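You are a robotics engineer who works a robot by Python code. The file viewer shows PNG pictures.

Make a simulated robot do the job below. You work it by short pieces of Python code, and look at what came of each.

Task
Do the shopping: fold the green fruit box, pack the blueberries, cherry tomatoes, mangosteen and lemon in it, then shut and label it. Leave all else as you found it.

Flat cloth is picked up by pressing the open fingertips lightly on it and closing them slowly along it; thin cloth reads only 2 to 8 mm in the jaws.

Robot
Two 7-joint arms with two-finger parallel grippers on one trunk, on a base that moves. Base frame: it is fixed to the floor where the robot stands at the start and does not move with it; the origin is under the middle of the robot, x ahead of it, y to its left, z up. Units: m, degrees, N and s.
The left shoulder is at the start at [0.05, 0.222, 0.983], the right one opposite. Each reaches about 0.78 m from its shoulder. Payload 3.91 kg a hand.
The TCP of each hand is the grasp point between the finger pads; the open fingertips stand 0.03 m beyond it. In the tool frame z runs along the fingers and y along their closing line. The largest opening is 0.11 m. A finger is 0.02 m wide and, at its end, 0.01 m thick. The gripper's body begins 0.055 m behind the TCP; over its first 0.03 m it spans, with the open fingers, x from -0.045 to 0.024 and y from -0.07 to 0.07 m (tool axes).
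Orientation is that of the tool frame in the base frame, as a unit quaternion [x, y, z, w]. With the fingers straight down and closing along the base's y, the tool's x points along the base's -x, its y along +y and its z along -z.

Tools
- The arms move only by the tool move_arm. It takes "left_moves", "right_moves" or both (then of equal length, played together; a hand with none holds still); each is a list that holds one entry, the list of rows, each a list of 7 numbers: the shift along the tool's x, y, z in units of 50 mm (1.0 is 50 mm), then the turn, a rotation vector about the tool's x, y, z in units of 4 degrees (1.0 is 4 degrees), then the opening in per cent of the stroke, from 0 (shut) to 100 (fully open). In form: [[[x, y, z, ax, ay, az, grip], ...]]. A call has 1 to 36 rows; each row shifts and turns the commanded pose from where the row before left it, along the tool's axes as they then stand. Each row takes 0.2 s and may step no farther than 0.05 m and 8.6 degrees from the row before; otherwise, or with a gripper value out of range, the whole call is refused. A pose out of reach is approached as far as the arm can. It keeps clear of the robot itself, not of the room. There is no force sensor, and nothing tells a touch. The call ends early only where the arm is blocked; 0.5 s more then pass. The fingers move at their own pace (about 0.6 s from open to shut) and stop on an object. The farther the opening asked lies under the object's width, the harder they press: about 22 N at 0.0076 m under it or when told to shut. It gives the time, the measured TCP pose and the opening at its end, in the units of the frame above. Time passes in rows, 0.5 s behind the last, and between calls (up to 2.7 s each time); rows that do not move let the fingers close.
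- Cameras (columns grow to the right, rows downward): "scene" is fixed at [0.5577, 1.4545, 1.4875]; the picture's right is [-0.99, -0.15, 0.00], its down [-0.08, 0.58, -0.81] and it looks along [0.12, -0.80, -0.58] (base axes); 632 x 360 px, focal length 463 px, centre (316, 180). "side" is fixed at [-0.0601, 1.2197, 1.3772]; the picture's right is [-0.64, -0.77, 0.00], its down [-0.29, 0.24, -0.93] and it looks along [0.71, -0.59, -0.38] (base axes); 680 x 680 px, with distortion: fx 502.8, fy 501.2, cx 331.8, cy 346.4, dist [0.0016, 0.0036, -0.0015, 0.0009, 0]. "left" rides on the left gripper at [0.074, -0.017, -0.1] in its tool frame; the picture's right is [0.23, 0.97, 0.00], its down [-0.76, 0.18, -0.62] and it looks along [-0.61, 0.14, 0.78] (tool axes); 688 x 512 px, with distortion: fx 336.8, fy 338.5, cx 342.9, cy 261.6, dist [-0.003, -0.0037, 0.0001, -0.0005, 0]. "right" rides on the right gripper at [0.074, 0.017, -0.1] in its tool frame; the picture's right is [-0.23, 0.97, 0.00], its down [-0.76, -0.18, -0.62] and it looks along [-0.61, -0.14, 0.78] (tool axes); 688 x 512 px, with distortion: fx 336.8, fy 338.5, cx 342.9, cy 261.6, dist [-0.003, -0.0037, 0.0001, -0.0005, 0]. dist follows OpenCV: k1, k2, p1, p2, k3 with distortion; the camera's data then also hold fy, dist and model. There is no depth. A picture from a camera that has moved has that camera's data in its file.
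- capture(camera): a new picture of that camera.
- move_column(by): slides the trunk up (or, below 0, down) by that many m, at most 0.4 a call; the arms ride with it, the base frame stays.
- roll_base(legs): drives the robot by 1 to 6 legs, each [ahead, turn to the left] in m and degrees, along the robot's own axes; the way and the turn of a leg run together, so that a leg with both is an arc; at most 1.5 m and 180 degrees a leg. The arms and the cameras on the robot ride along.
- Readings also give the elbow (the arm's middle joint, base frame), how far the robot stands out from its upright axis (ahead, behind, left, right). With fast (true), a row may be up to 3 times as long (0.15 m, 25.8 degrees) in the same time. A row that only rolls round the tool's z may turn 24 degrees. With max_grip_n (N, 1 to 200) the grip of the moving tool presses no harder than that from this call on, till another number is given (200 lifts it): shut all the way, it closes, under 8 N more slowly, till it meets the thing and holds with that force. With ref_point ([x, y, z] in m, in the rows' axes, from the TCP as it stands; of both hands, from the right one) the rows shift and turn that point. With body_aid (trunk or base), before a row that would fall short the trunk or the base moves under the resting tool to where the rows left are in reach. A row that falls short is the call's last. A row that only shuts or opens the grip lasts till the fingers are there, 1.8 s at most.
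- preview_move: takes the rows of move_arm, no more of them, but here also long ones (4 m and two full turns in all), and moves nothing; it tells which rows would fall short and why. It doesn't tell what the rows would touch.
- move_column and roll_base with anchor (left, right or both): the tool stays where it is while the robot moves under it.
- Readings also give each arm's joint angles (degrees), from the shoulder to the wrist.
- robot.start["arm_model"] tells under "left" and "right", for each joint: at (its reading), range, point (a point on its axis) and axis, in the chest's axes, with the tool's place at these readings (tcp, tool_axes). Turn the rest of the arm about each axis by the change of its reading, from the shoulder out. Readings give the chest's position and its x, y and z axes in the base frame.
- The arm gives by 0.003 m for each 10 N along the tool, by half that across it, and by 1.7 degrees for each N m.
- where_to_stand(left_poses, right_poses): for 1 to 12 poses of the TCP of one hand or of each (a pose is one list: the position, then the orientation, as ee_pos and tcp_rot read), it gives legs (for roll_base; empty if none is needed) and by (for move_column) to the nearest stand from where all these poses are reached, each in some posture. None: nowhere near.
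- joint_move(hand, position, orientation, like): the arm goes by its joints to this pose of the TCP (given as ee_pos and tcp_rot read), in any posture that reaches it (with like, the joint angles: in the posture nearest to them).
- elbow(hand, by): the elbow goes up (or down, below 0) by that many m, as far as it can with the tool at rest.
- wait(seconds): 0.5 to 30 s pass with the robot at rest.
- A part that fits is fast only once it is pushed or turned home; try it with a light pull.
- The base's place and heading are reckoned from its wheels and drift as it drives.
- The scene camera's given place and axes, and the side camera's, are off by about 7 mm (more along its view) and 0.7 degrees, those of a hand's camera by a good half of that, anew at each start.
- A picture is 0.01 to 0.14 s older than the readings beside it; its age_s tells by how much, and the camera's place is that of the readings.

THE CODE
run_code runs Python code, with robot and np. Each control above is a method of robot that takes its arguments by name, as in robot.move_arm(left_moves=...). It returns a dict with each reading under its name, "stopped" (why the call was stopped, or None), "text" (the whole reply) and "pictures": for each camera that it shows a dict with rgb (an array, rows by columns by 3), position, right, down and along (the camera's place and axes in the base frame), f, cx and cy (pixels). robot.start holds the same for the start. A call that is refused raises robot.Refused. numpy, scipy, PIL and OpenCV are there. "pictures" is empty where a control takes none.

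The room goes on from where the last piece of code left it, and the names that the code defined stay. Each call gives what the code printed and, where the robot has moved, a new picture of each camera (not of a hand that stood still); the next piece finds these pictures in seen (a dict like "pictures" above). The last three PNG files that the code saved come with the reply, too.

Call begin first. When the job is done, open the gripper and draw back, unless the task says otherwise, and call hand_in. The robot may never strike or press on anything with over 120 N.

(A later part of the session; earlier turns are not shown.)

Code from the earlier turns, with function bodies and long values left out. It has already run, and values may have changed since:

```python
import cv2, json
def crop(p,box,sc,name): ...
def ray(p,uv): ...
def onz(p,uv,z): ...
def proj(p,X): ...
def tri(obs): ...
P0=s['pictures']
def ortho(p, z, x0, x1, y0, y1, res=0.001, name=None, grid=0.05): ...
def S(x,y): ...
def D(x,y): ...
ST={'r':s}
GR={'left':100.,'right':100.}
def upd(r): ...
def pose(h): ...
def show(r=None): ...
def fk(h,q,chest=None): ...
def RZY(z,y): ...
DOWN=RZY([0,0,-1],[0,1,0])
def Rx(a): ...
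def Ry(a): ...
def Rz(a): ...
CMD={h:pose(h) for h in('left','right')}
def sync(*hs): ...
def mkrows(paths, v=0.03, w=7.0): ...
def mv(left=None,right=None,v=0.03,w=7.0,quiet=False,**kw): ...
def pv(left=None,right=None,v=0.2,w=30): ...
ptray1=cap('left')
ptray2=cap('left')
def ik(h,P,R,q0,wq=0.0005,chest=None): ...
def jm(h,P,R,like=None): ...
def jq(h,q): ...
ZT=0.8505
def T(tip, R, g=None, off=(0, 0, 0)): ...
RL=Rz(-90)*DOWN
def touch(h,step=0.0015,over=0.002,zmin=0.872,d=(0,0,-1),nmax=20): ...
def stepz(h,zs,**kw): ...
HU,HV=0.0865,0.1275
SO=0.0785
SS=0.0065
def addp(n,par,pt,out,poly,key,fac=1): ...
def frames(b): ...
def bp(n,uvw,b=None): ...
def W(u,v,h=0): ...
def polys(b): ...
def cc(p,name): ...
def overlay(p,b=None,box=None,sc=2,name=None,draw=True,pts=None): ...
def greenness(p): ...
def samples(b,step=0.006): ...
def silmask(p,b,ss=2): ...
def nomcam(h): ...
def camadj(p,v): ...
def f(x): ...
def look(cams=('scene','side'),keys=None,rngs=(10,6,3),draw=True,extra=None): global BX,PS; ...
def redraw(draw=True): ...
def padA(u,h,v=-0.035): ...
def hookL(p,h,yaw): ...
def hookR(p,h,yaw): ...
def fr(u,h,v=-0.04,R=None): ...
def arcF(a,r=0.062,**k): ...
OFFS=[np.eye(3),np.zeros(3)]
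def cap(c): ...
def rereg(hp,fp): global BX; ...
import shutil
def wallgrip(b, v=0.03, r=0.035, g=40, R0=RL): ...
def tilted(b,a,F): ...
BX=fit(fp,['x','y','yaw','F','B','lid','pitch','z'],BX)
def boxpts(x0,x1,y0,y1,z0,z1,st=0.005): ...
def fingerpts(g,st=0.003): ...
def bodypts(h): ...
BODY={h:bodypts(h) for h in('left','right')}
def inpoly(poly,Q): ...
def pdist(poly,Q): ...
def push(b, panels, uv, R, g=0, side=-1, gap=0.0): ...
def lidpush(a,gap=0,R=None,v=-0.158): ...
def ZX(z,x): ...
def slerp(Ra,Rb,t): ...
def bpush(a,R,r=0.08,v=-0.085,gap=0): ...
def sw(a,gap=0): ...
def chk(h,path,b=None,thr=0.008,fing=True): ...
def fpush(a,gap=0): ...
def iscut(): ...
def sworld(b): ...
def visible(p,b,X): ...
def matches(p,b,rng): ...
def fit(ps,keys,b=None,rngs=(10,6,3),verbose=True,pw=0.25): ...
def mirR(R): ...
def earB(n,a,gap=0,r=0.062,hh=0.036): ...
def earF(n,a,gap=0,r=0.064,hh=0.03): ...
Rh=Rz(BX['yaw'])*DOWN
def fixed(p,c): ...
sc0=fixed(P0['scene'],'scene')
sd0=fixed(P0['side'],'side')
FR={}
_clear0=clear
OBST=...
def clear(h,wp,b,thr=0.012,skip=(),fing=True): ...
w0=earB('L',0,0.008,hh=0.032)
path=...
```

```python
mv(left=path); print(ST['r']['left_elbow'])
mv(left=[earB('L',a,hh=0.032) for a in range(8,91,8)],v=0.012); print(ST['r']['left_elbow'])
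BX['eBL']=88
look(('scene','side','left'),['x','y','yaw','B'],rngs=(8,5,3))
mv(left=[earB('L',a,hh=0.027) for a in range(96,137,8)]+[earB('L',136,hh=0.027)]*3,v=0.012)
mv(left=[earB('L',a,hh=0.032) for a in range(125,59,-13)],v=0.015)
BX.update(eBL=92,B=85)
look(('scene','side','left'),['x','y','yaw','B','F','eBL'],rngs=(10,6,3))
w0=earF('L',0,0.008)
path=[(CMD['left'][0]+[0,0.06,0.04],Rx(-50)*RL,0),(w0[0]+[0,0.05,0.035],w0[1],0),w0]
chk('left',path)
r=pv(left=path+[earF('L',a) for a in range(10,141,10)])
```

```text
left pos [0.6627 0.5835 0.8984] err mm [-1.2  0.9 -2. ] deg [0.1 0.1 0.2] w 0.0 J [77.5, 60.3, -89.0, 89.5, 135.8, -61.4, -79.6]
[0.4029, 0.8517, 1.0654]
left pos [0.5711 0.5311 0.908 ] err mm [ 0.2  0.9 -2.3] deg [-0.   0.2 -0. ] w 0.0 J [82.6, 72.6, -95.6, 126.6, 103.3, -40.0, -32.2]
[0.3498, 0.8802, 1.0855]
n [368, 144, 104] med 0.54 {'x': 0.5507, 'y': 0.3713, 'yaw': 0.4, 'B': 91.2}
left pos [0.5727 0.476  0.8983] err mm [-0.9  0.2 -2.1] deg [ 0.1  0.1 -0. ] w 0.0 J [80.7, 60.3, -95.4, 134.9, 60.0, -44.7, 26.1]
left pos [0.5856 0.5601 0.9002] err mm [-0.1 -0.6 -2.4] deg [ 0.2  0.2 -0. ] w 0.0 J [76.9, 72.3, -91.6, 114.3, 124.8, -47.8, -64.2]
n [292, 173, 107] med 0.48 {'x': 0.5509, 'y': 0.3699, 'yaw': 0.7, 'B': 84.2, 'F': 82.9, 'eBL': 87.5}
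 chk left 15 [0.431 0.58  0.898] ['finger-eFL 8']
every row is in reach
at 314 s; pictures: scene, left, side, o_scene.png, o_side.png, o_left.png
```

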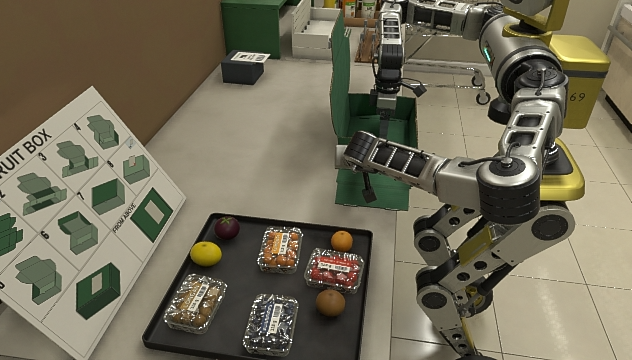

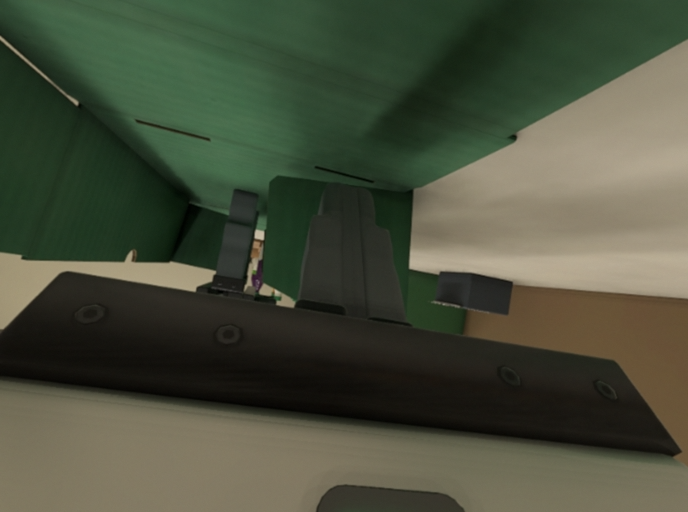

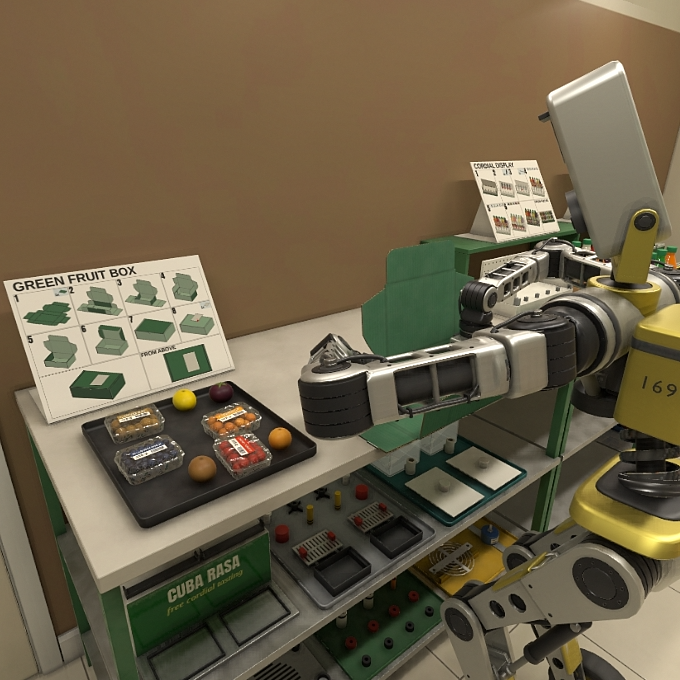

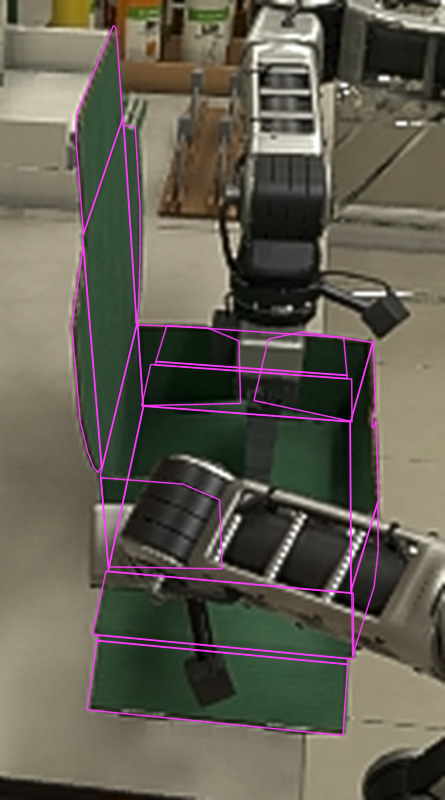

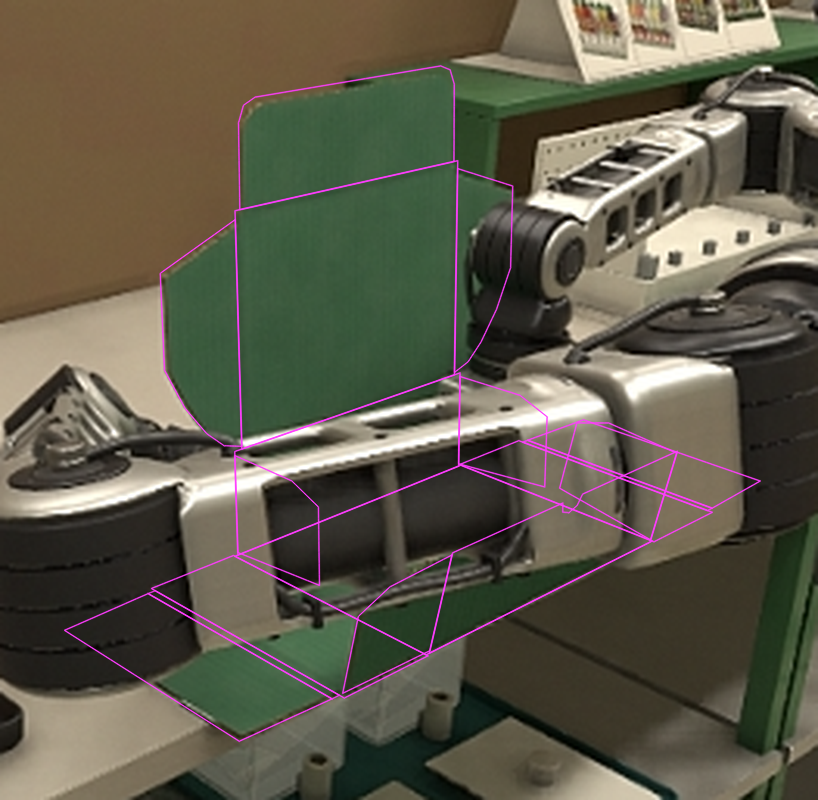

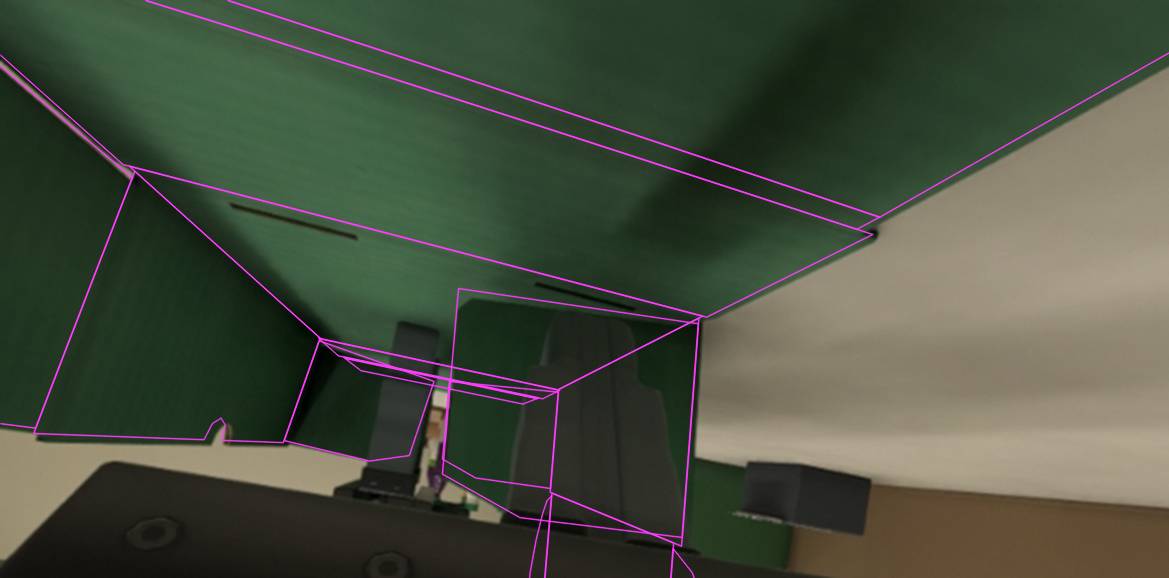

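```python
mv(left=path)
mv(left=[earF('L',a,hh=0.027) for a in range(8,91,8)],v=0.012)
BX.update(eFL=85,F=90)
look(('scene','side','left'),['x','y','yaw','F'],rngs=(8,5,3))
mv(left=[earF('L',a,hh=0.024) for a in range(96,137,8)]+[earF('L',136,hh=0.024)]*3,v=0.012)
mv(left=[earF('L',a) for a in range(125,59,-13)],v=0.015)
mv(left=[(CMD['left'][0]+[0,0.02,0.08],Rx(-15)*RL,0),((0.545,0.56,1.03),Rx(0)*RL,100)])
BX.update(eFL=92,F=84)
look(('scene','side','left'),['x','y','yaw','B','F','eBL','eFL','eBR','eFR'],rngs=(10,6,3))
```

```text
left pos [0.4304 0.58   0.8965] err mm [-0.6  0.1 -1.4] deg [0.1 0.1 0. ] w 0.0 J [71.1, 99.7, -94.9, 140.2, 124.4, -47.1, -75.4]
left pos [0.5218 0.5202 0.9115] err mm [-0.5  0.4 -2.9] deg [-0.   0.  -0.2] w 0.0 J [86.8, 63.0, -91.4, 132.4, 95.4, -66.1, -23.6]
n [301, 183, 85] med 0.49 {'x': 0.5506, 'y': 0.3712, 'yaw': 0.7, 'F': 88.8}
left pos [0.5171 0.4696 0.9034] err mm [-0.9  1.9 -2.9] deg [-0.   0.1 -0.4] w 0.0 J [90.0, 45.8, -94.5, 130.8, 88.7, -71.6, -6.3]
left pos [0.5084 0.556  0.9051] err mm [-1.4 -0.1 -2.8] deg [ 0.  -0.1 -0.3] w 0.0 J [80.9, 77.3, -90.5, 132.7, 104.9, -57.4, -43.1]
left pos [0.5432 0.5616 1.0298] err mm [-1.8  1.6 -0.2] deg [ 0.1  0.1 -0. ] w 0.1099 J [107.6, 51.4, -85.3, 121.8, 109.5, -99.8, -18.9]
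n [315, 183, 127] med 0.37 {'x': 0.5509, 'y': 0.3713, 'yaw': 0.8, 'B': 84.2, 'F': 82.8, 'eBL': 90.5, 'eFL': 90.5, 'eBR': 88.6, 'eFR': 94.7}
at 326 s; pictures: scene, left, side, o_scene.png, o_side.png, o_left.png
```

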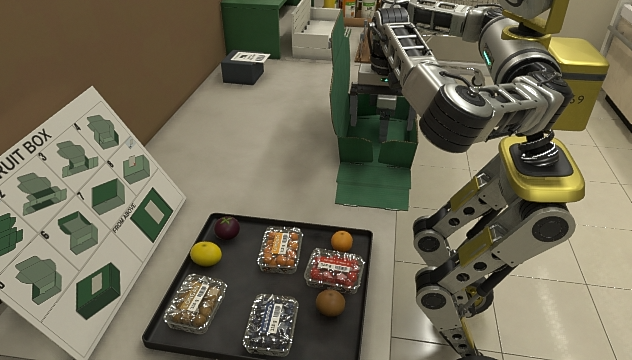

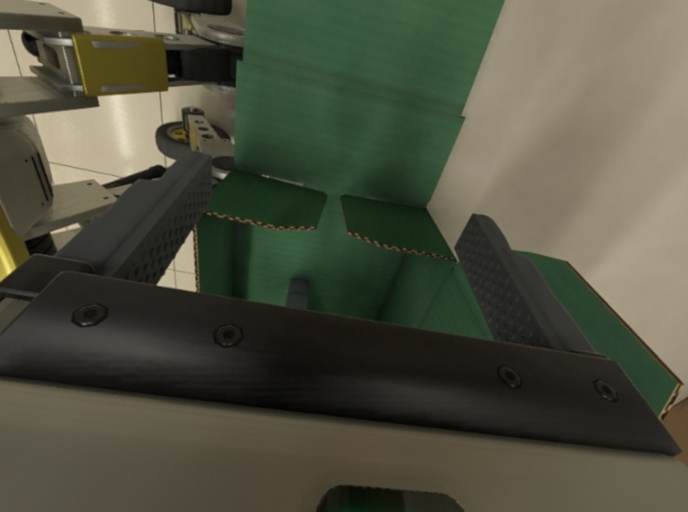

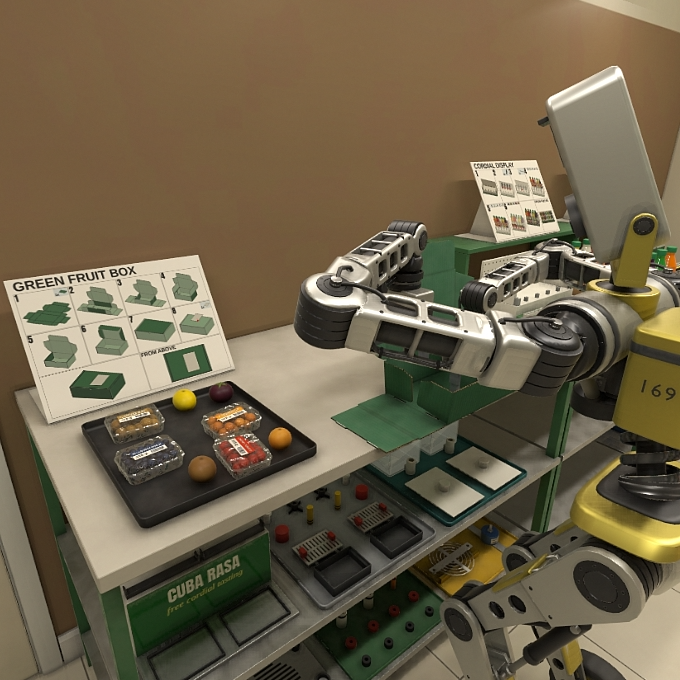

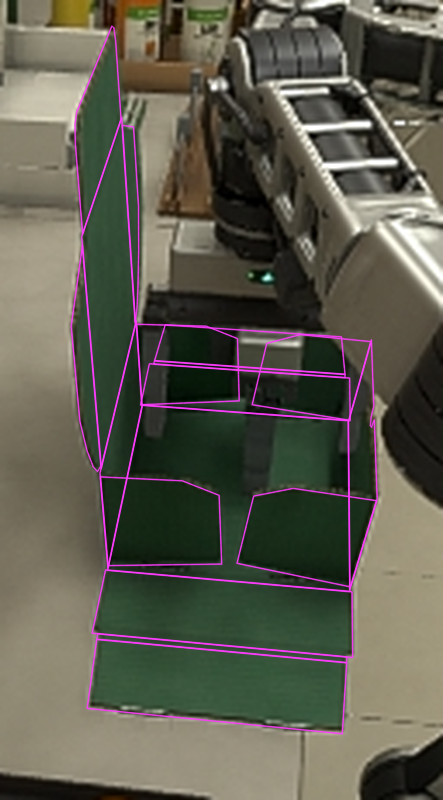

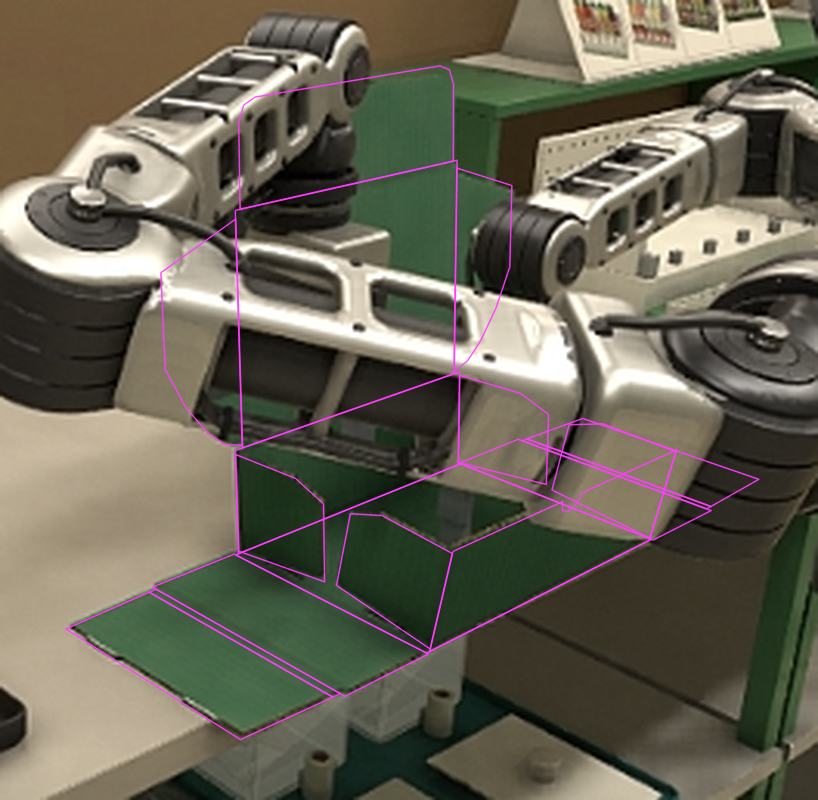

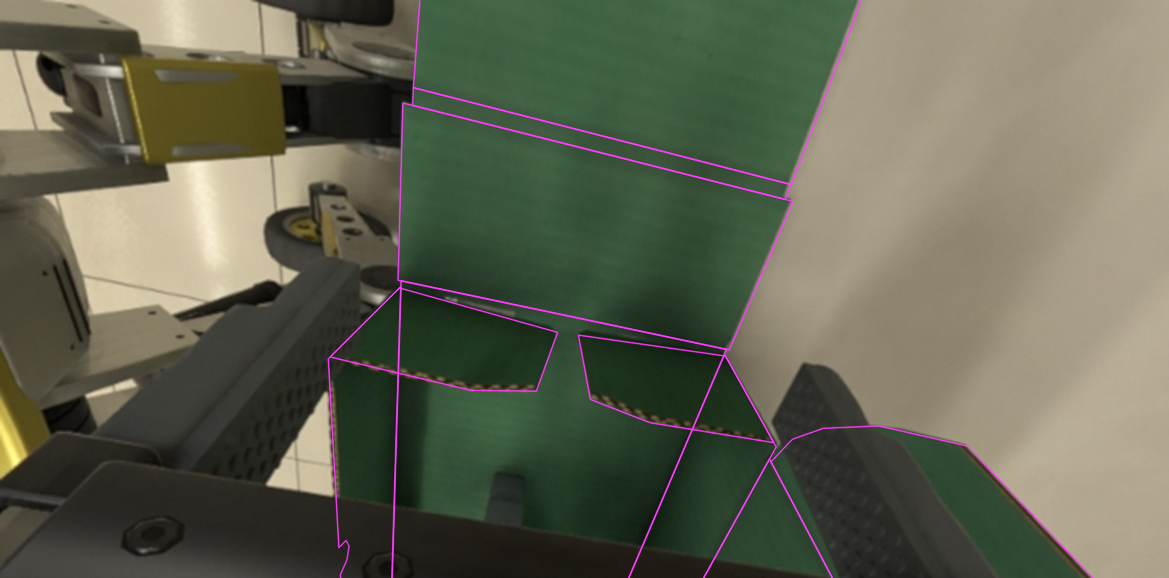

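```python
RLb=Rz(BX['yaw'])*RL
mv(left=[T(W(0,0.124,0.10),RLb,60)])
mv(left=[T(W(0,0.124,0.082),RLb,60),T(W(0,0.124,0.0705),RLb,60)]+[T(W(0,0.124,0.0705),RLb,60)]*5,v=0.005)
BX.update(F=90,B=90)
look(('scene','side','left'),['x','y','yaw','B','F'],rngs=(10,6,3))
mv(left=[T(W(0,0.124,0.10),RLb,60),((0.545,0.58,1.01),RLb,100)],v=0.015)
BX.update(F=87,B=87)
look(('scene','side','left'),['x','y','yaw','B','F','eBL','eFL'],rngs=(10,6,3))
```

```text
left pos [0.5479 0.4947 0.9805] err mm [-1.3 -0.6 -1.7] deg [ 0.3  0.  -0.1] w 0.0656 J [101.8, 39.3, -88.8, 120.9, 102.4, -93.0, -8.9]
left pos [0.5479 0.4953 0.9593] err mm [-1.3 -0.   6.6] deg [-0.2 -0.4  0. ] w 0.0631 J [99.1, 39.6, -90.2, 122.0, 98.6, -90.7, -8.4]
n [276, 205, 112] med 0.35 {'x': 0.5511, 'y': 0.3711, 'yaw': 0.7, 'B': 84.7, 'F': 83.7}
left pos [0.5445 0.5812 1.009 ] err mm [-0.5  1.2 -1. ] deg [-0.1 -0.1 -0.1] w 0.1097 J [103.4, 56.1, -85.2, 123.8, 105.3, -98.9, -21.7]
n [291, 179, 124] med 0.37 {'x': 0.5509, 'y': 0.3702, 'yaw': 0.7, 'B': 84.4, 'F': 82.8, 'eBL': 89.9, 'eFL': 90.3}
at 332 s; pictures: scene, left, side, o_scene.png, o_side.png, o_left.png
```

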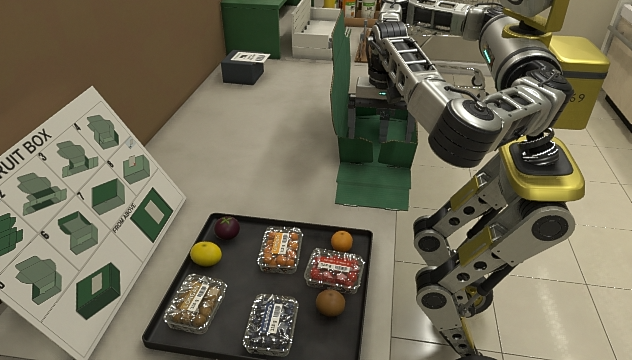

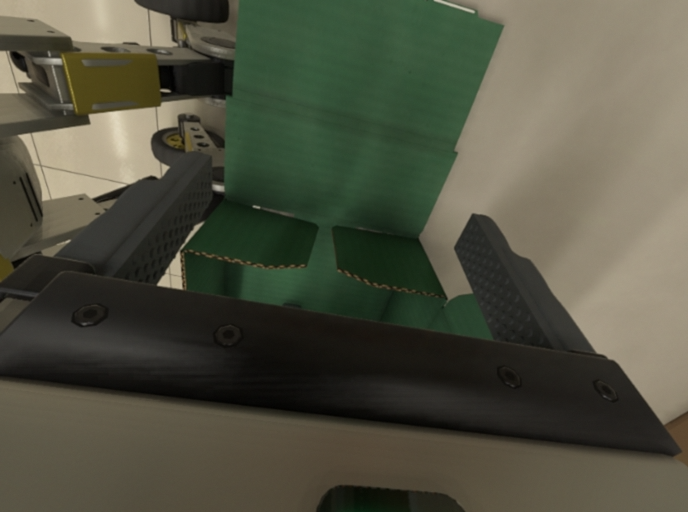

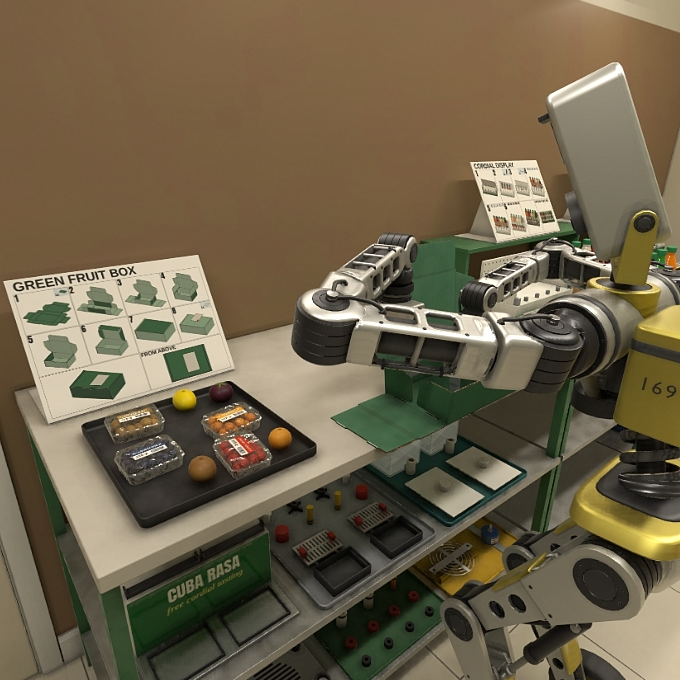

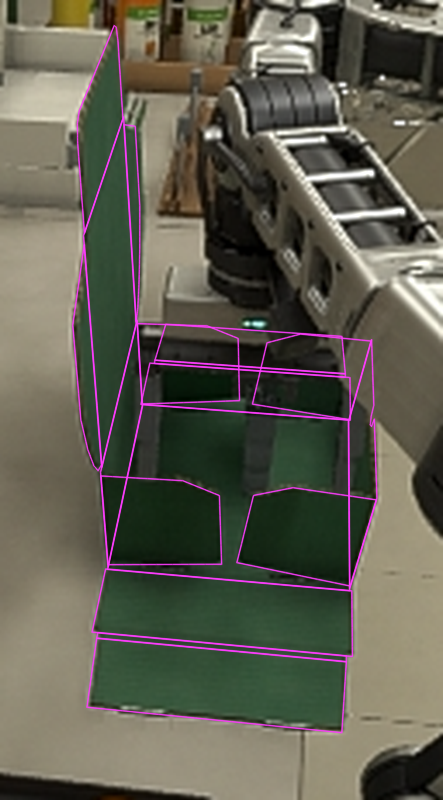

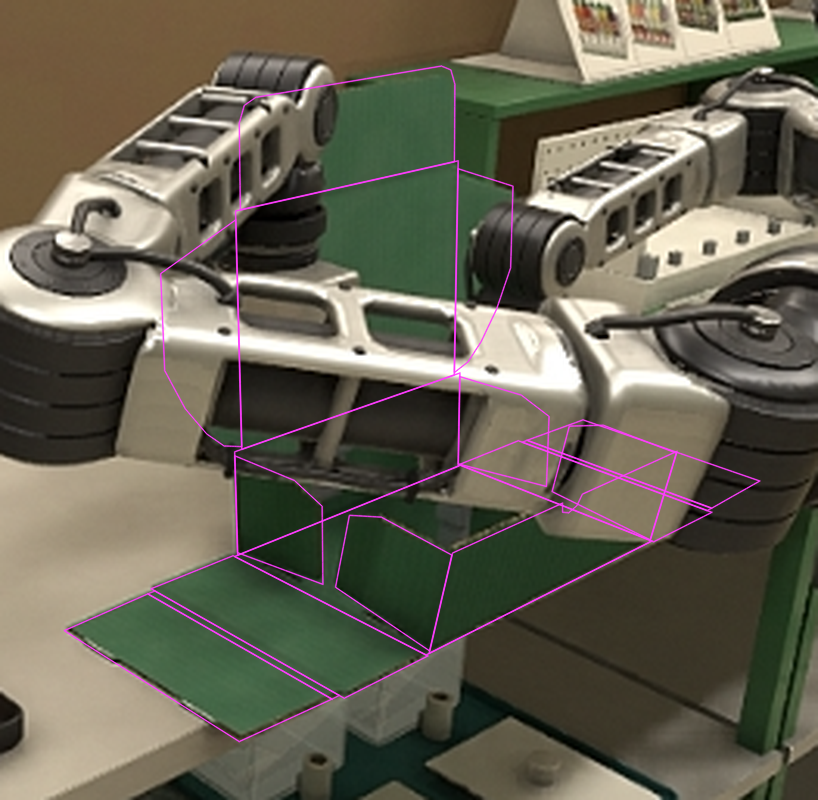

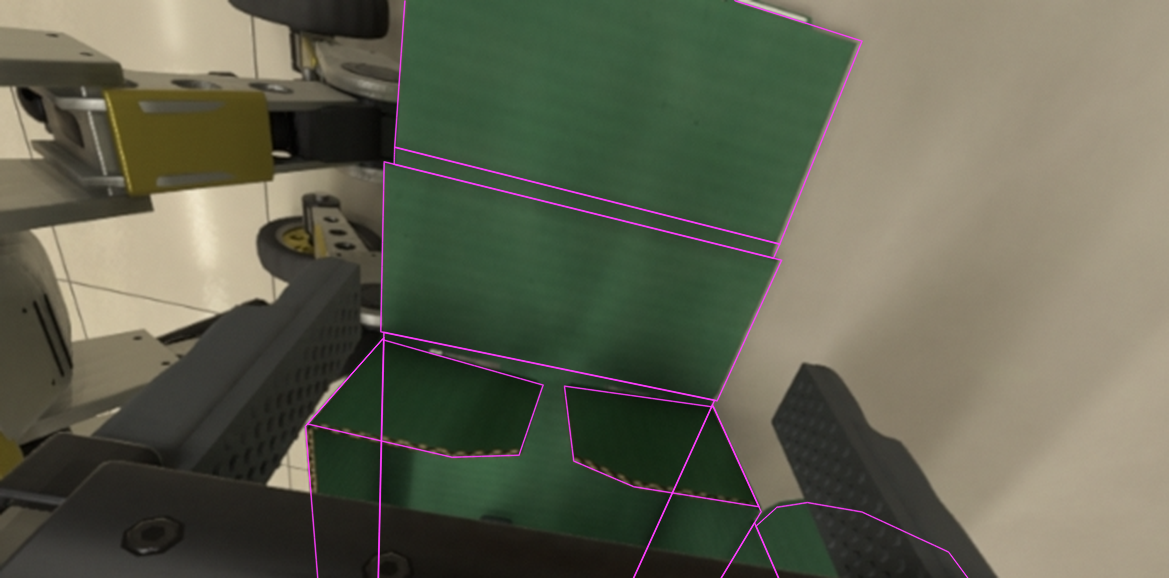

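```python
mv(left=[T(W(0,0.124,0.10),RLb,63)])
mv(left=[T(W(0,0.124,0.082),RLb,63),T(W(0,0.124,0.0755),RLb,63)],v=0.005)
for g,h in((59,0.074),(55,0.0725),(51,0.071),(47,0.0695)):
    mv(left=[T(W(0,0.124,h),RLb,g)]*2)
BX.update(F=90,B=90)
look(('scene','side','left'),['x','y','yaw','B','F'],rngs=(10,6,3))
mv(left=[T(W(0,0.124,0.10),RLb,47),((0.545,0.58,1.01),RLb,100)],v=0.015)
BX.update(F=87,B=87)
look(('scene','side','left'),['x','y','yaw','B','F','eBL','eFL'],rngs=(10,6,3))
```

```text
left pos [0.5471 0.4937 0.9808] err mm [-2.2 -0.5 -1.4] deg [ 0.2 -0.1 -0.1] w 0.0689 J [101.0, 38.8, -88.5, 121.0, 101.7, -93.1, -8.3]
left pos [0.5489 0.4952 0.9587] err mm [-0.4  1.   1. ] deg [ 0.2 -0.2 -0.1] w 0.0681 J [100.2, 39.1, -91.3, 121.7, 99.3, -90.4, -8.3]
left pos [0.5487 0.4947 0.958 ] err mm [-0.6  0.5  1.8] deg [ 0.1 -0.1 -0.1] w 0.0645 J [100.0, 39.2, -91.3, 121.5, 99.3, -90.3, -8.5]
left pos [0.5483 0.494  0.9561] err mm [-1.  -0.2  1.4] deg [ 0.  -0.2  0. ] w 0.0588 J [99.9, 39.3, -91.4, 121.7, 98.9, -90.1, -8.5]
left pos [0.5493 0.495  0.9543] err mm [-0.   0.8  1.1] deg [-0.1 -0.1  0. ] w 0.0544 J [99.6, 39.4, -91.5, 121.8, 98.8, -89.9, -8.5]
left pos [0.5483 0.4944 0.9537] err mm [-1.   0.2  2. ] deg [-0.2  0.2  0. ] w 0.0505 J [99.5, 39.4, -91.5, 121.7, 98.7, -89.8, -8.6]
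n [323, 209, 96] med 0.49 {'x': 0.551, 'y': 0.3703, 'yaw': 0.8, 'B': 89.4, 'F': 91.1}
left pos [0.5441 0.5801 1.0092] err mm [-0.9  0.1 -0.8] deg [-0.2 -0.2 -0.1] w 0.1098 J [104.3, 55.9, -86.1, 124.0, 105.6, -98.2, -21.4]
n [327, 174, 117] med 0.44 {'x': 0.5503, 'y': 0.3708, 'yaw': 0.6, 'B': 89.2, 'F': 88.0, 'eBL': 88.9, 'eFL': 89.7}
at 339 s; pictures: scene, side, o_scene.png, o_side.png, o_left.png
```

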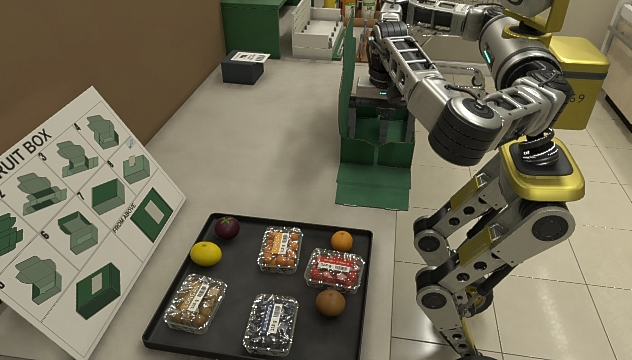

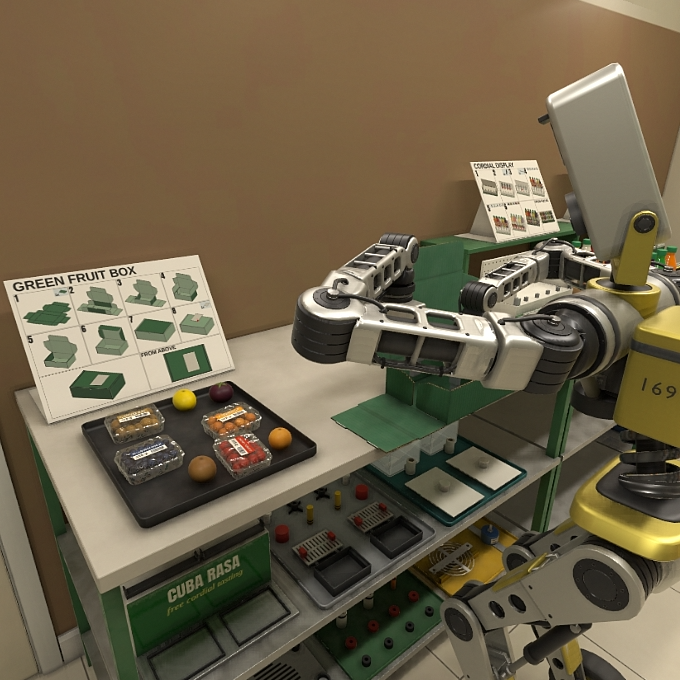

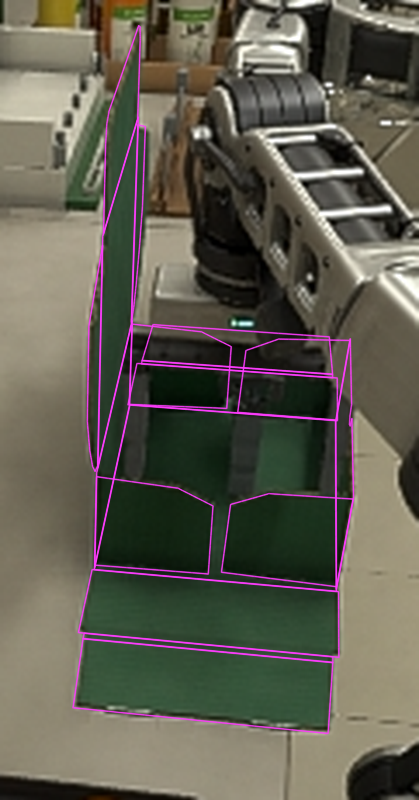

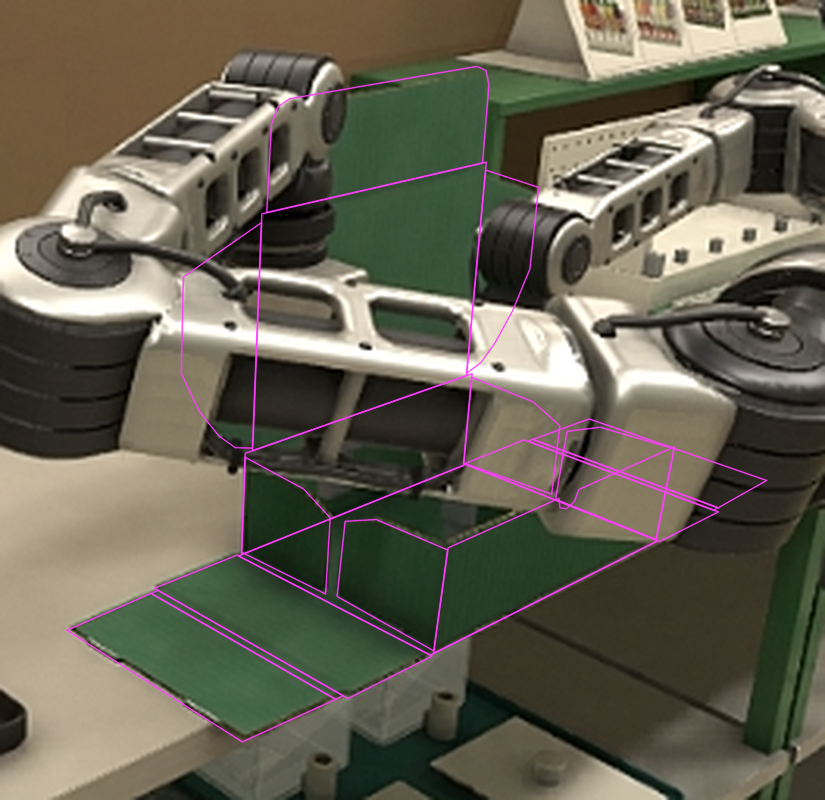

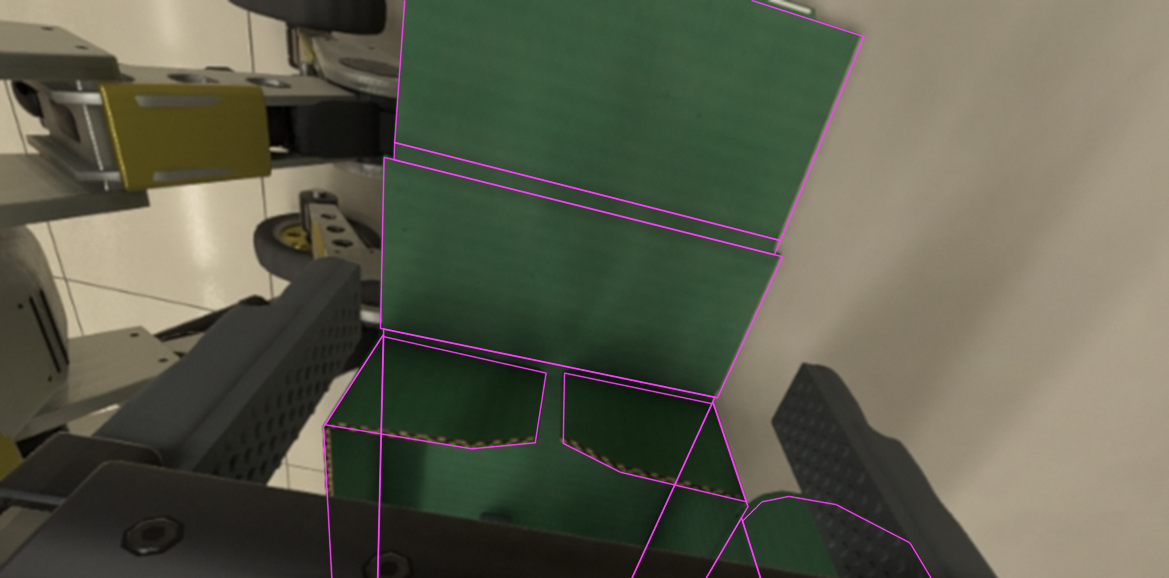

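```python
VI=HV+SO+SS
def sidepush(n,th,ph,gap=0,u=None,r=0.058,tau=None,roll=None):
    sg=1 if n=='L' else -1
    if u is None: u=-0.079+0.069*np.clip((th-15)/35,0,1)
    if roll is None: roll=90*np.clip((th-45)/35,0,1)
    if tau is None: tau=47
    R=Rx(tau)*Rz(90-roll)*DOWN
    if sg>0: R=mirR(R)
    return push(dict(BX,**{'s'+n:th,'i'+n:ph}),['i'+n],(u,sg*(VI+r)),Rz(BX['yaw'])*R,gap=gap)
pe=cap('left'); print('table edge',[onz(pe,uv,ZT) for uv in((243,30),(246,5))])
for th in(0,10,20,30,45,60,75,90):
    w=sidepush('L',th,0.15*th); print(th,w[0],clear('left',w,dict(BX,sL=th,iL=0.15*th)))
w0=sidepush('L',0,0,0.006)
path=[((0.50,0.66,0.97),Rx(-30)*RL,0),(w0[0]+[-0.002,0.03,0.06],w0[1],0),(w0[0]+[-0.002,0.03,0.0],w0[1],0),w0]
chk('left',path)
r=pv(left=path+[sidepush('L',th,0.15*th) for th in range(5,91,5)])
overlay(pe,None,(150,0,400,200),4,'a.png',pts=[(0.489,y,ZT) for y in np.arange(0.66,0.72,0.01)]);
```

```text
table edge [array([0.4692, 0.6146, 0.8505]), array([0.4701, 0.6278, 0.8505])]
0 [0.4682 0.6624 0.8408] ['body-table 9', 'finger-iL 1', 'body-obst0 7']
10 [0.4681 0.6649 0.8748] ['finger-iL 0']
20 [0.478  0.66   0.9074] ['finger-iL 0']
30 [0.4979 0.6493 0.9361] ['finger-iL 0']
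45 [0.5277 0.6252 0.9711] ['finger-iL 0']
60 [0.5379 0.5963 0.9956] ['finger-iL 0']
75 [0.5383 0.5556 1.0121] ['finger-iL 0']
90 [0.5388 0.5124 1.0156] ['finger-iL 0']
 chk left 12 [0.466 0.692 0.855] ['body-obst0 1']
 chk left 13 [0.466 0.692 0.835] ['body-table 3', 'body-obst0 0']
 chk left 14 [0.467 0.677 0.835] ['body-table 3', 'body-obst0 0']
 chk left 15 [0.468 0.662 0.835] ['body-table 3', 'finger-iL 4', 'body-obst0 3']
every row is in reach
at 339 s; pictures: scene, side, a.png
```

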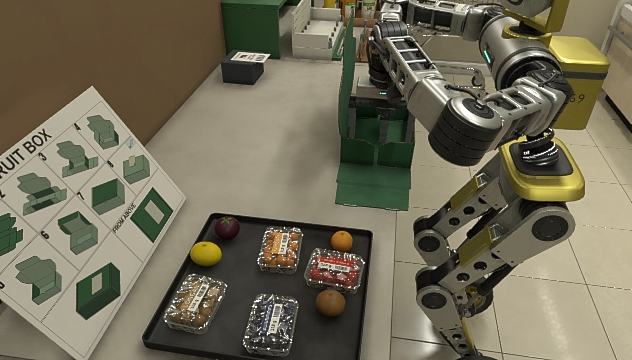

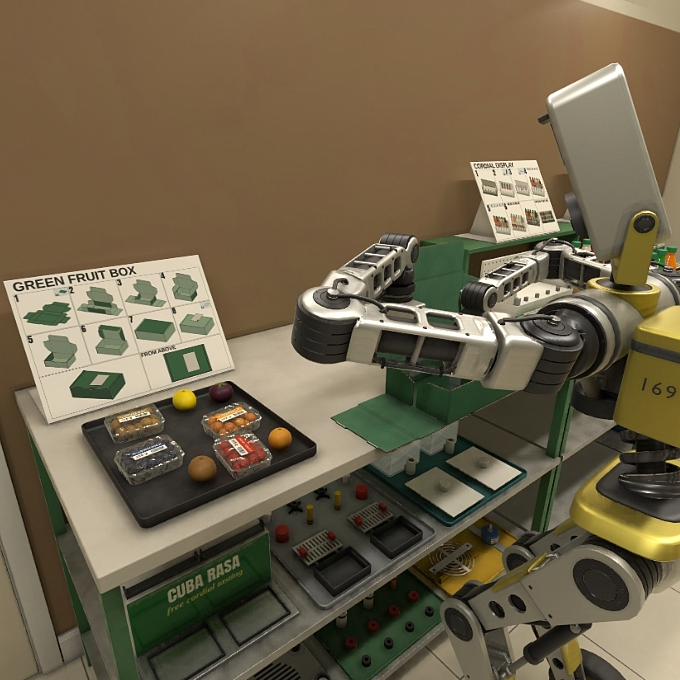

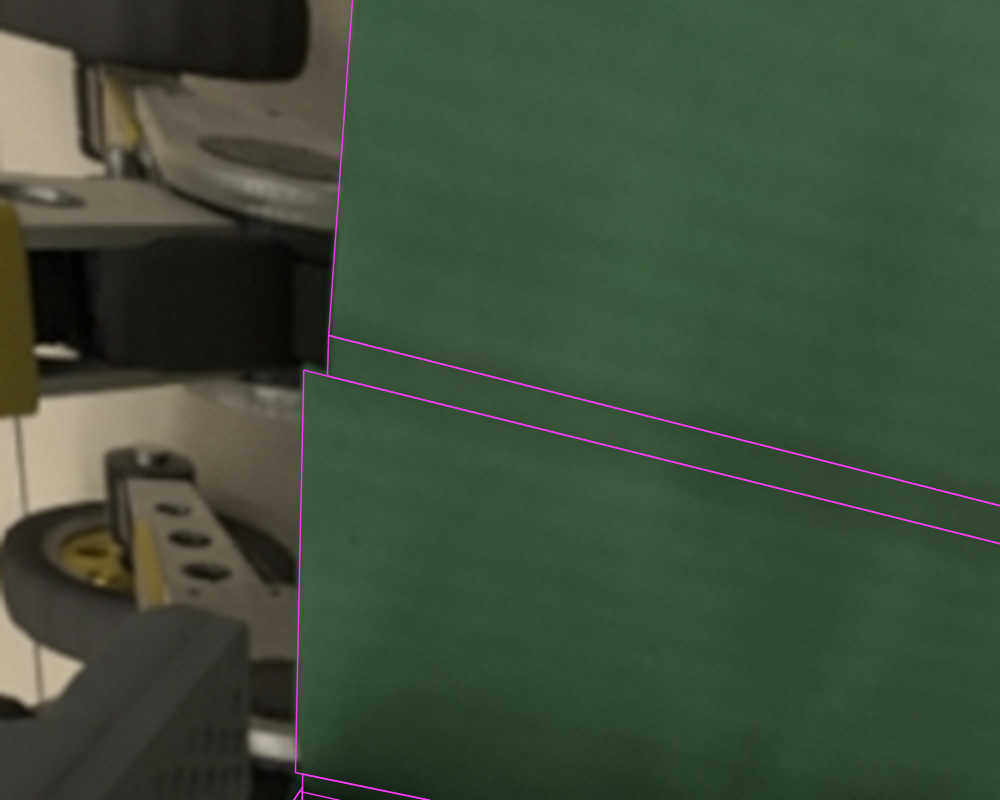

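```python
def sp(n,th,ph=None,gap=0): return sidepush(n,th,0.15*th if ph is None else ph,gap,r=0.071-0.013*np.clip((th-5)/25,0,1))
w0=sp('L',0,0,0.003)
path=[((0.50,0.66,0.97),Rx(-30)*RL,0),(w0[0]+[-0.001,0.016,0.06],w0[1],0),(w0[0]+[-0.001,0.016,0.004],w0[1],0),w0]
chk('left',path,thr=0.012)
mv(left=path[:2]); mv(left=path[2:],v=0.012)
look(('scene','left'),None); shutil.copy('o_left.png','s1.png')
mv(left=[sp('L',th) for th in range(3,46,3)],v=0.012)
BX.update(sL=42,iL=8)
look(('scene','side'),['x','y','yaw','sL','iL','roll'],rngs=(12,6,3))
```

```text
chk left 11 [0.467 0.691 0.873] ['finger-iL 9', 'body-obst1 11']
 chk left 12 [0.467 0.691 0.854] ['finger-iL 10', 'body-obst0 1', 'body-obst1 9']
 chk left 13 [0.468 0.675 0.85 ] ['finger-iL 3', 'body-obst0 5', 'body-obst1 8']
left pos [0.4658 0.6913 0.9076] err mm [-1.2 -0.1 -2.4] deg [-0.1 -0.2 -0. ] w 0.0002 J [82.9, 103.7, -97.2, 120.7, 132.9, -69.1, -88.5]
left pos [0.4658 0.675  0.8474] err mm [-2.2 -0.4 -2.6] deg [-0.1  0.  -0. ] w 0.0002 J [77.2, 98.5, -104.4, 119.3, 130.9, -57.7, -94.3]
left pos [0.5263 0.6262 0.9701] err mm [-1.4  1.  -1. ] deg [ 0.1  0.  -0. ] w 0.0002 J [86.0, 88.8, -86.0, 121.0, 132.4, -67.8, -67.4]
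n [292, 72] med 0.54 {'x': 0.5516, 'y': 0.3695, 'yaw': -0.8, 'sL': 49.5, 'iL': 0.6, 'roll': -0.0}
at 346 s; pictures: scene, left, side, s1.png, o_scene.png, o_side.png
```

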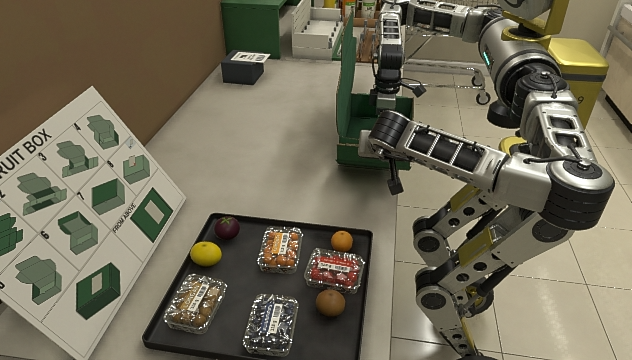

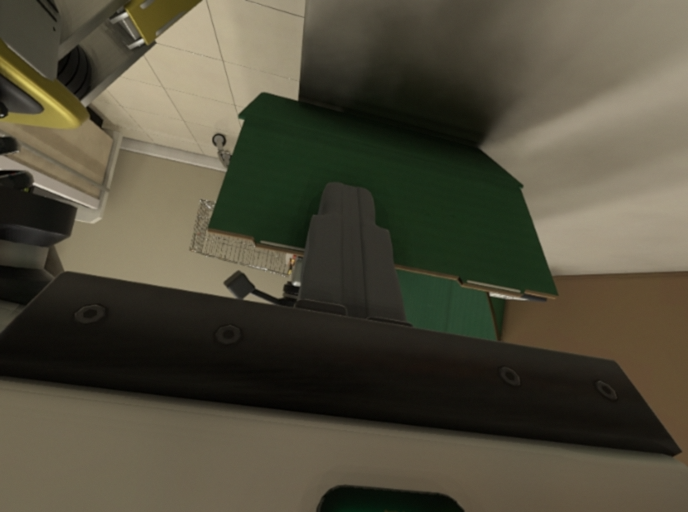

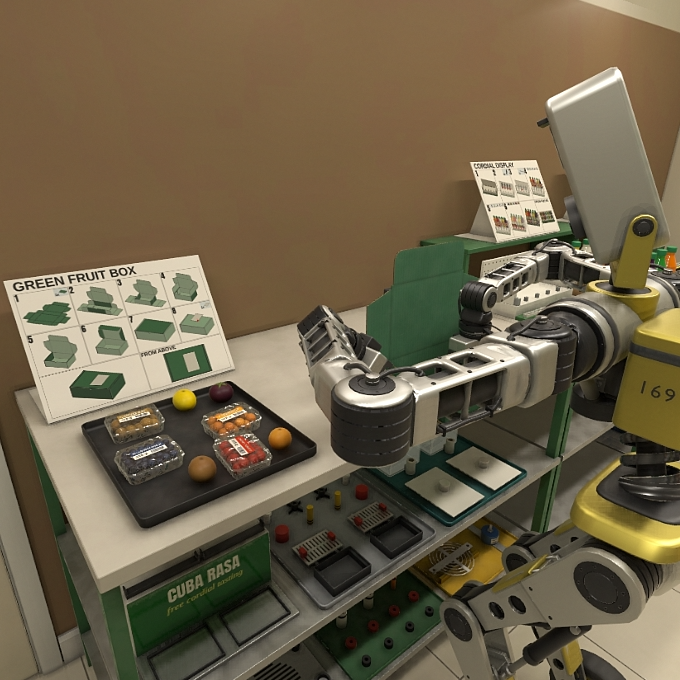

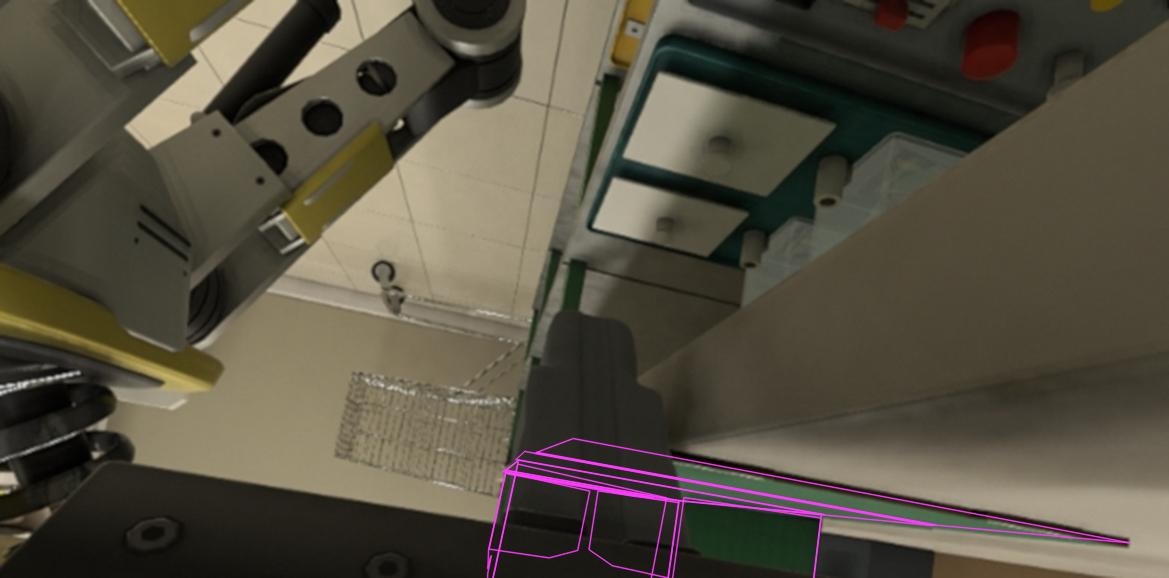

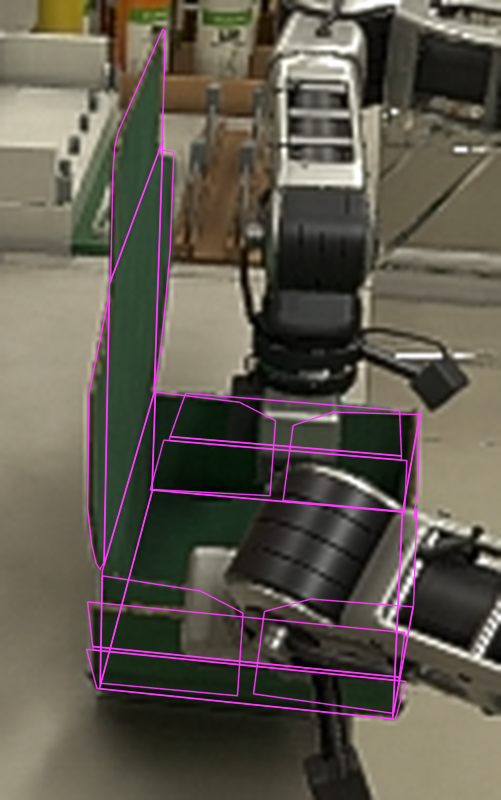

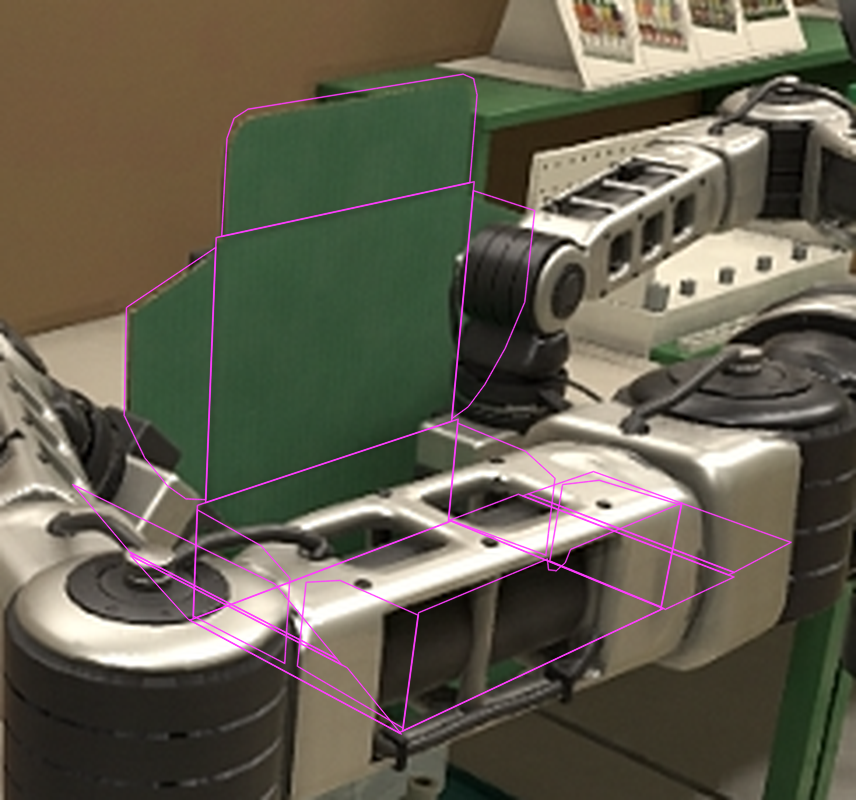

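```python
def traydiff():
    a=cv2.cvtColor(P0['scene']['rgb'].astype(np.uint8),cv2.COLOR_RGB2GRAY).astype(np.float32);b=cv2.cvtColor(cap('scene')['rgb'].astype(np.uint8),cv2.COLOR_RGB2GRAY).astype(np.float32)
    for n,(x0,y0,x1,y1) in {'tray':(345,220,385,300),'orange':(325,225,360,255),'kumq':(255,222,305,275),'kiwi':(312,288,350,320),'longan':(160,270,230,335)}.items():
        m=cv2.matchTemplate(b[y0-4:y1+4,x0-4:x1+4],a[y0:y1,x0:x1],cv2.TM_CCOEFF_NORMED);i=np.unravel_index(m.argmax(),m.shape);print(n,np.array(i)-4,round(float(m.max()),3),end='; ')
    print()
traydiff()
BX.update(sL=42,iL=12,roll=0)
look(('scene','side','left'),['x','y','yaw','sL','iL','B'],rngs=(12,6,3))
for th in(50,60,70,80,88):
    w=sp('L',th,0.25*th); print(th,w[0],clear('left',w,dict(BX,sL=th,iL=0.25*th)))
mv(left=[sp('L',th,0.25*th) for th in range(46,75,4)],v=0.012)
BX.update(sL=72,iL=20)
look(('scene','side','left'),['x','y','yaw','sL','iL','B'],rngs=(12,6,3))
```

```text
tray [0 0] 0.951; orange [0 0] 0.891; kumq [0 0] 0.994; kiwi [0 0] 0.966; longan [0 0] 0.992; 
n [298, 74, 86] med 0.48 {'x': 0.5515, 'y': 0.3692, 'yaw': -0.8, 'sL': 39.0, 'iL': 20.4, 'B': 89.1}
50 [0.5447 0.6113 0.9836] ['finger-iL 0']
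60 [0.5444 0.5885 0.9992] ['finger-iL 0']
70 [0.5441 0.5605 1.0103] ['finger-iL 0']
80 [0.5436 0.5294 1.0148] ['finger-iL 0']
88 [0.5433 0.506  1.014 ] ['finger-iL 0']
left pos [0.5421 0.547  1.0121] err mm [-1.8 -1.2 -0.8] deg [-0.   0.1 -0. ] w 0.0002 J [91.9, 75.5, -84.4, 123.8, 129.2, -63.0, 24.0]
n [335, 117, 101] med 0.47 {'x': 0.5524, 'y': 0.3712, 'yaw': -0.3, 'sL': 75.0, 'iL': 19.8, 'B': 89.1}
at 350 s; pictures: scene, left, side, o_scene.png, o_side.png, o_left.png
```

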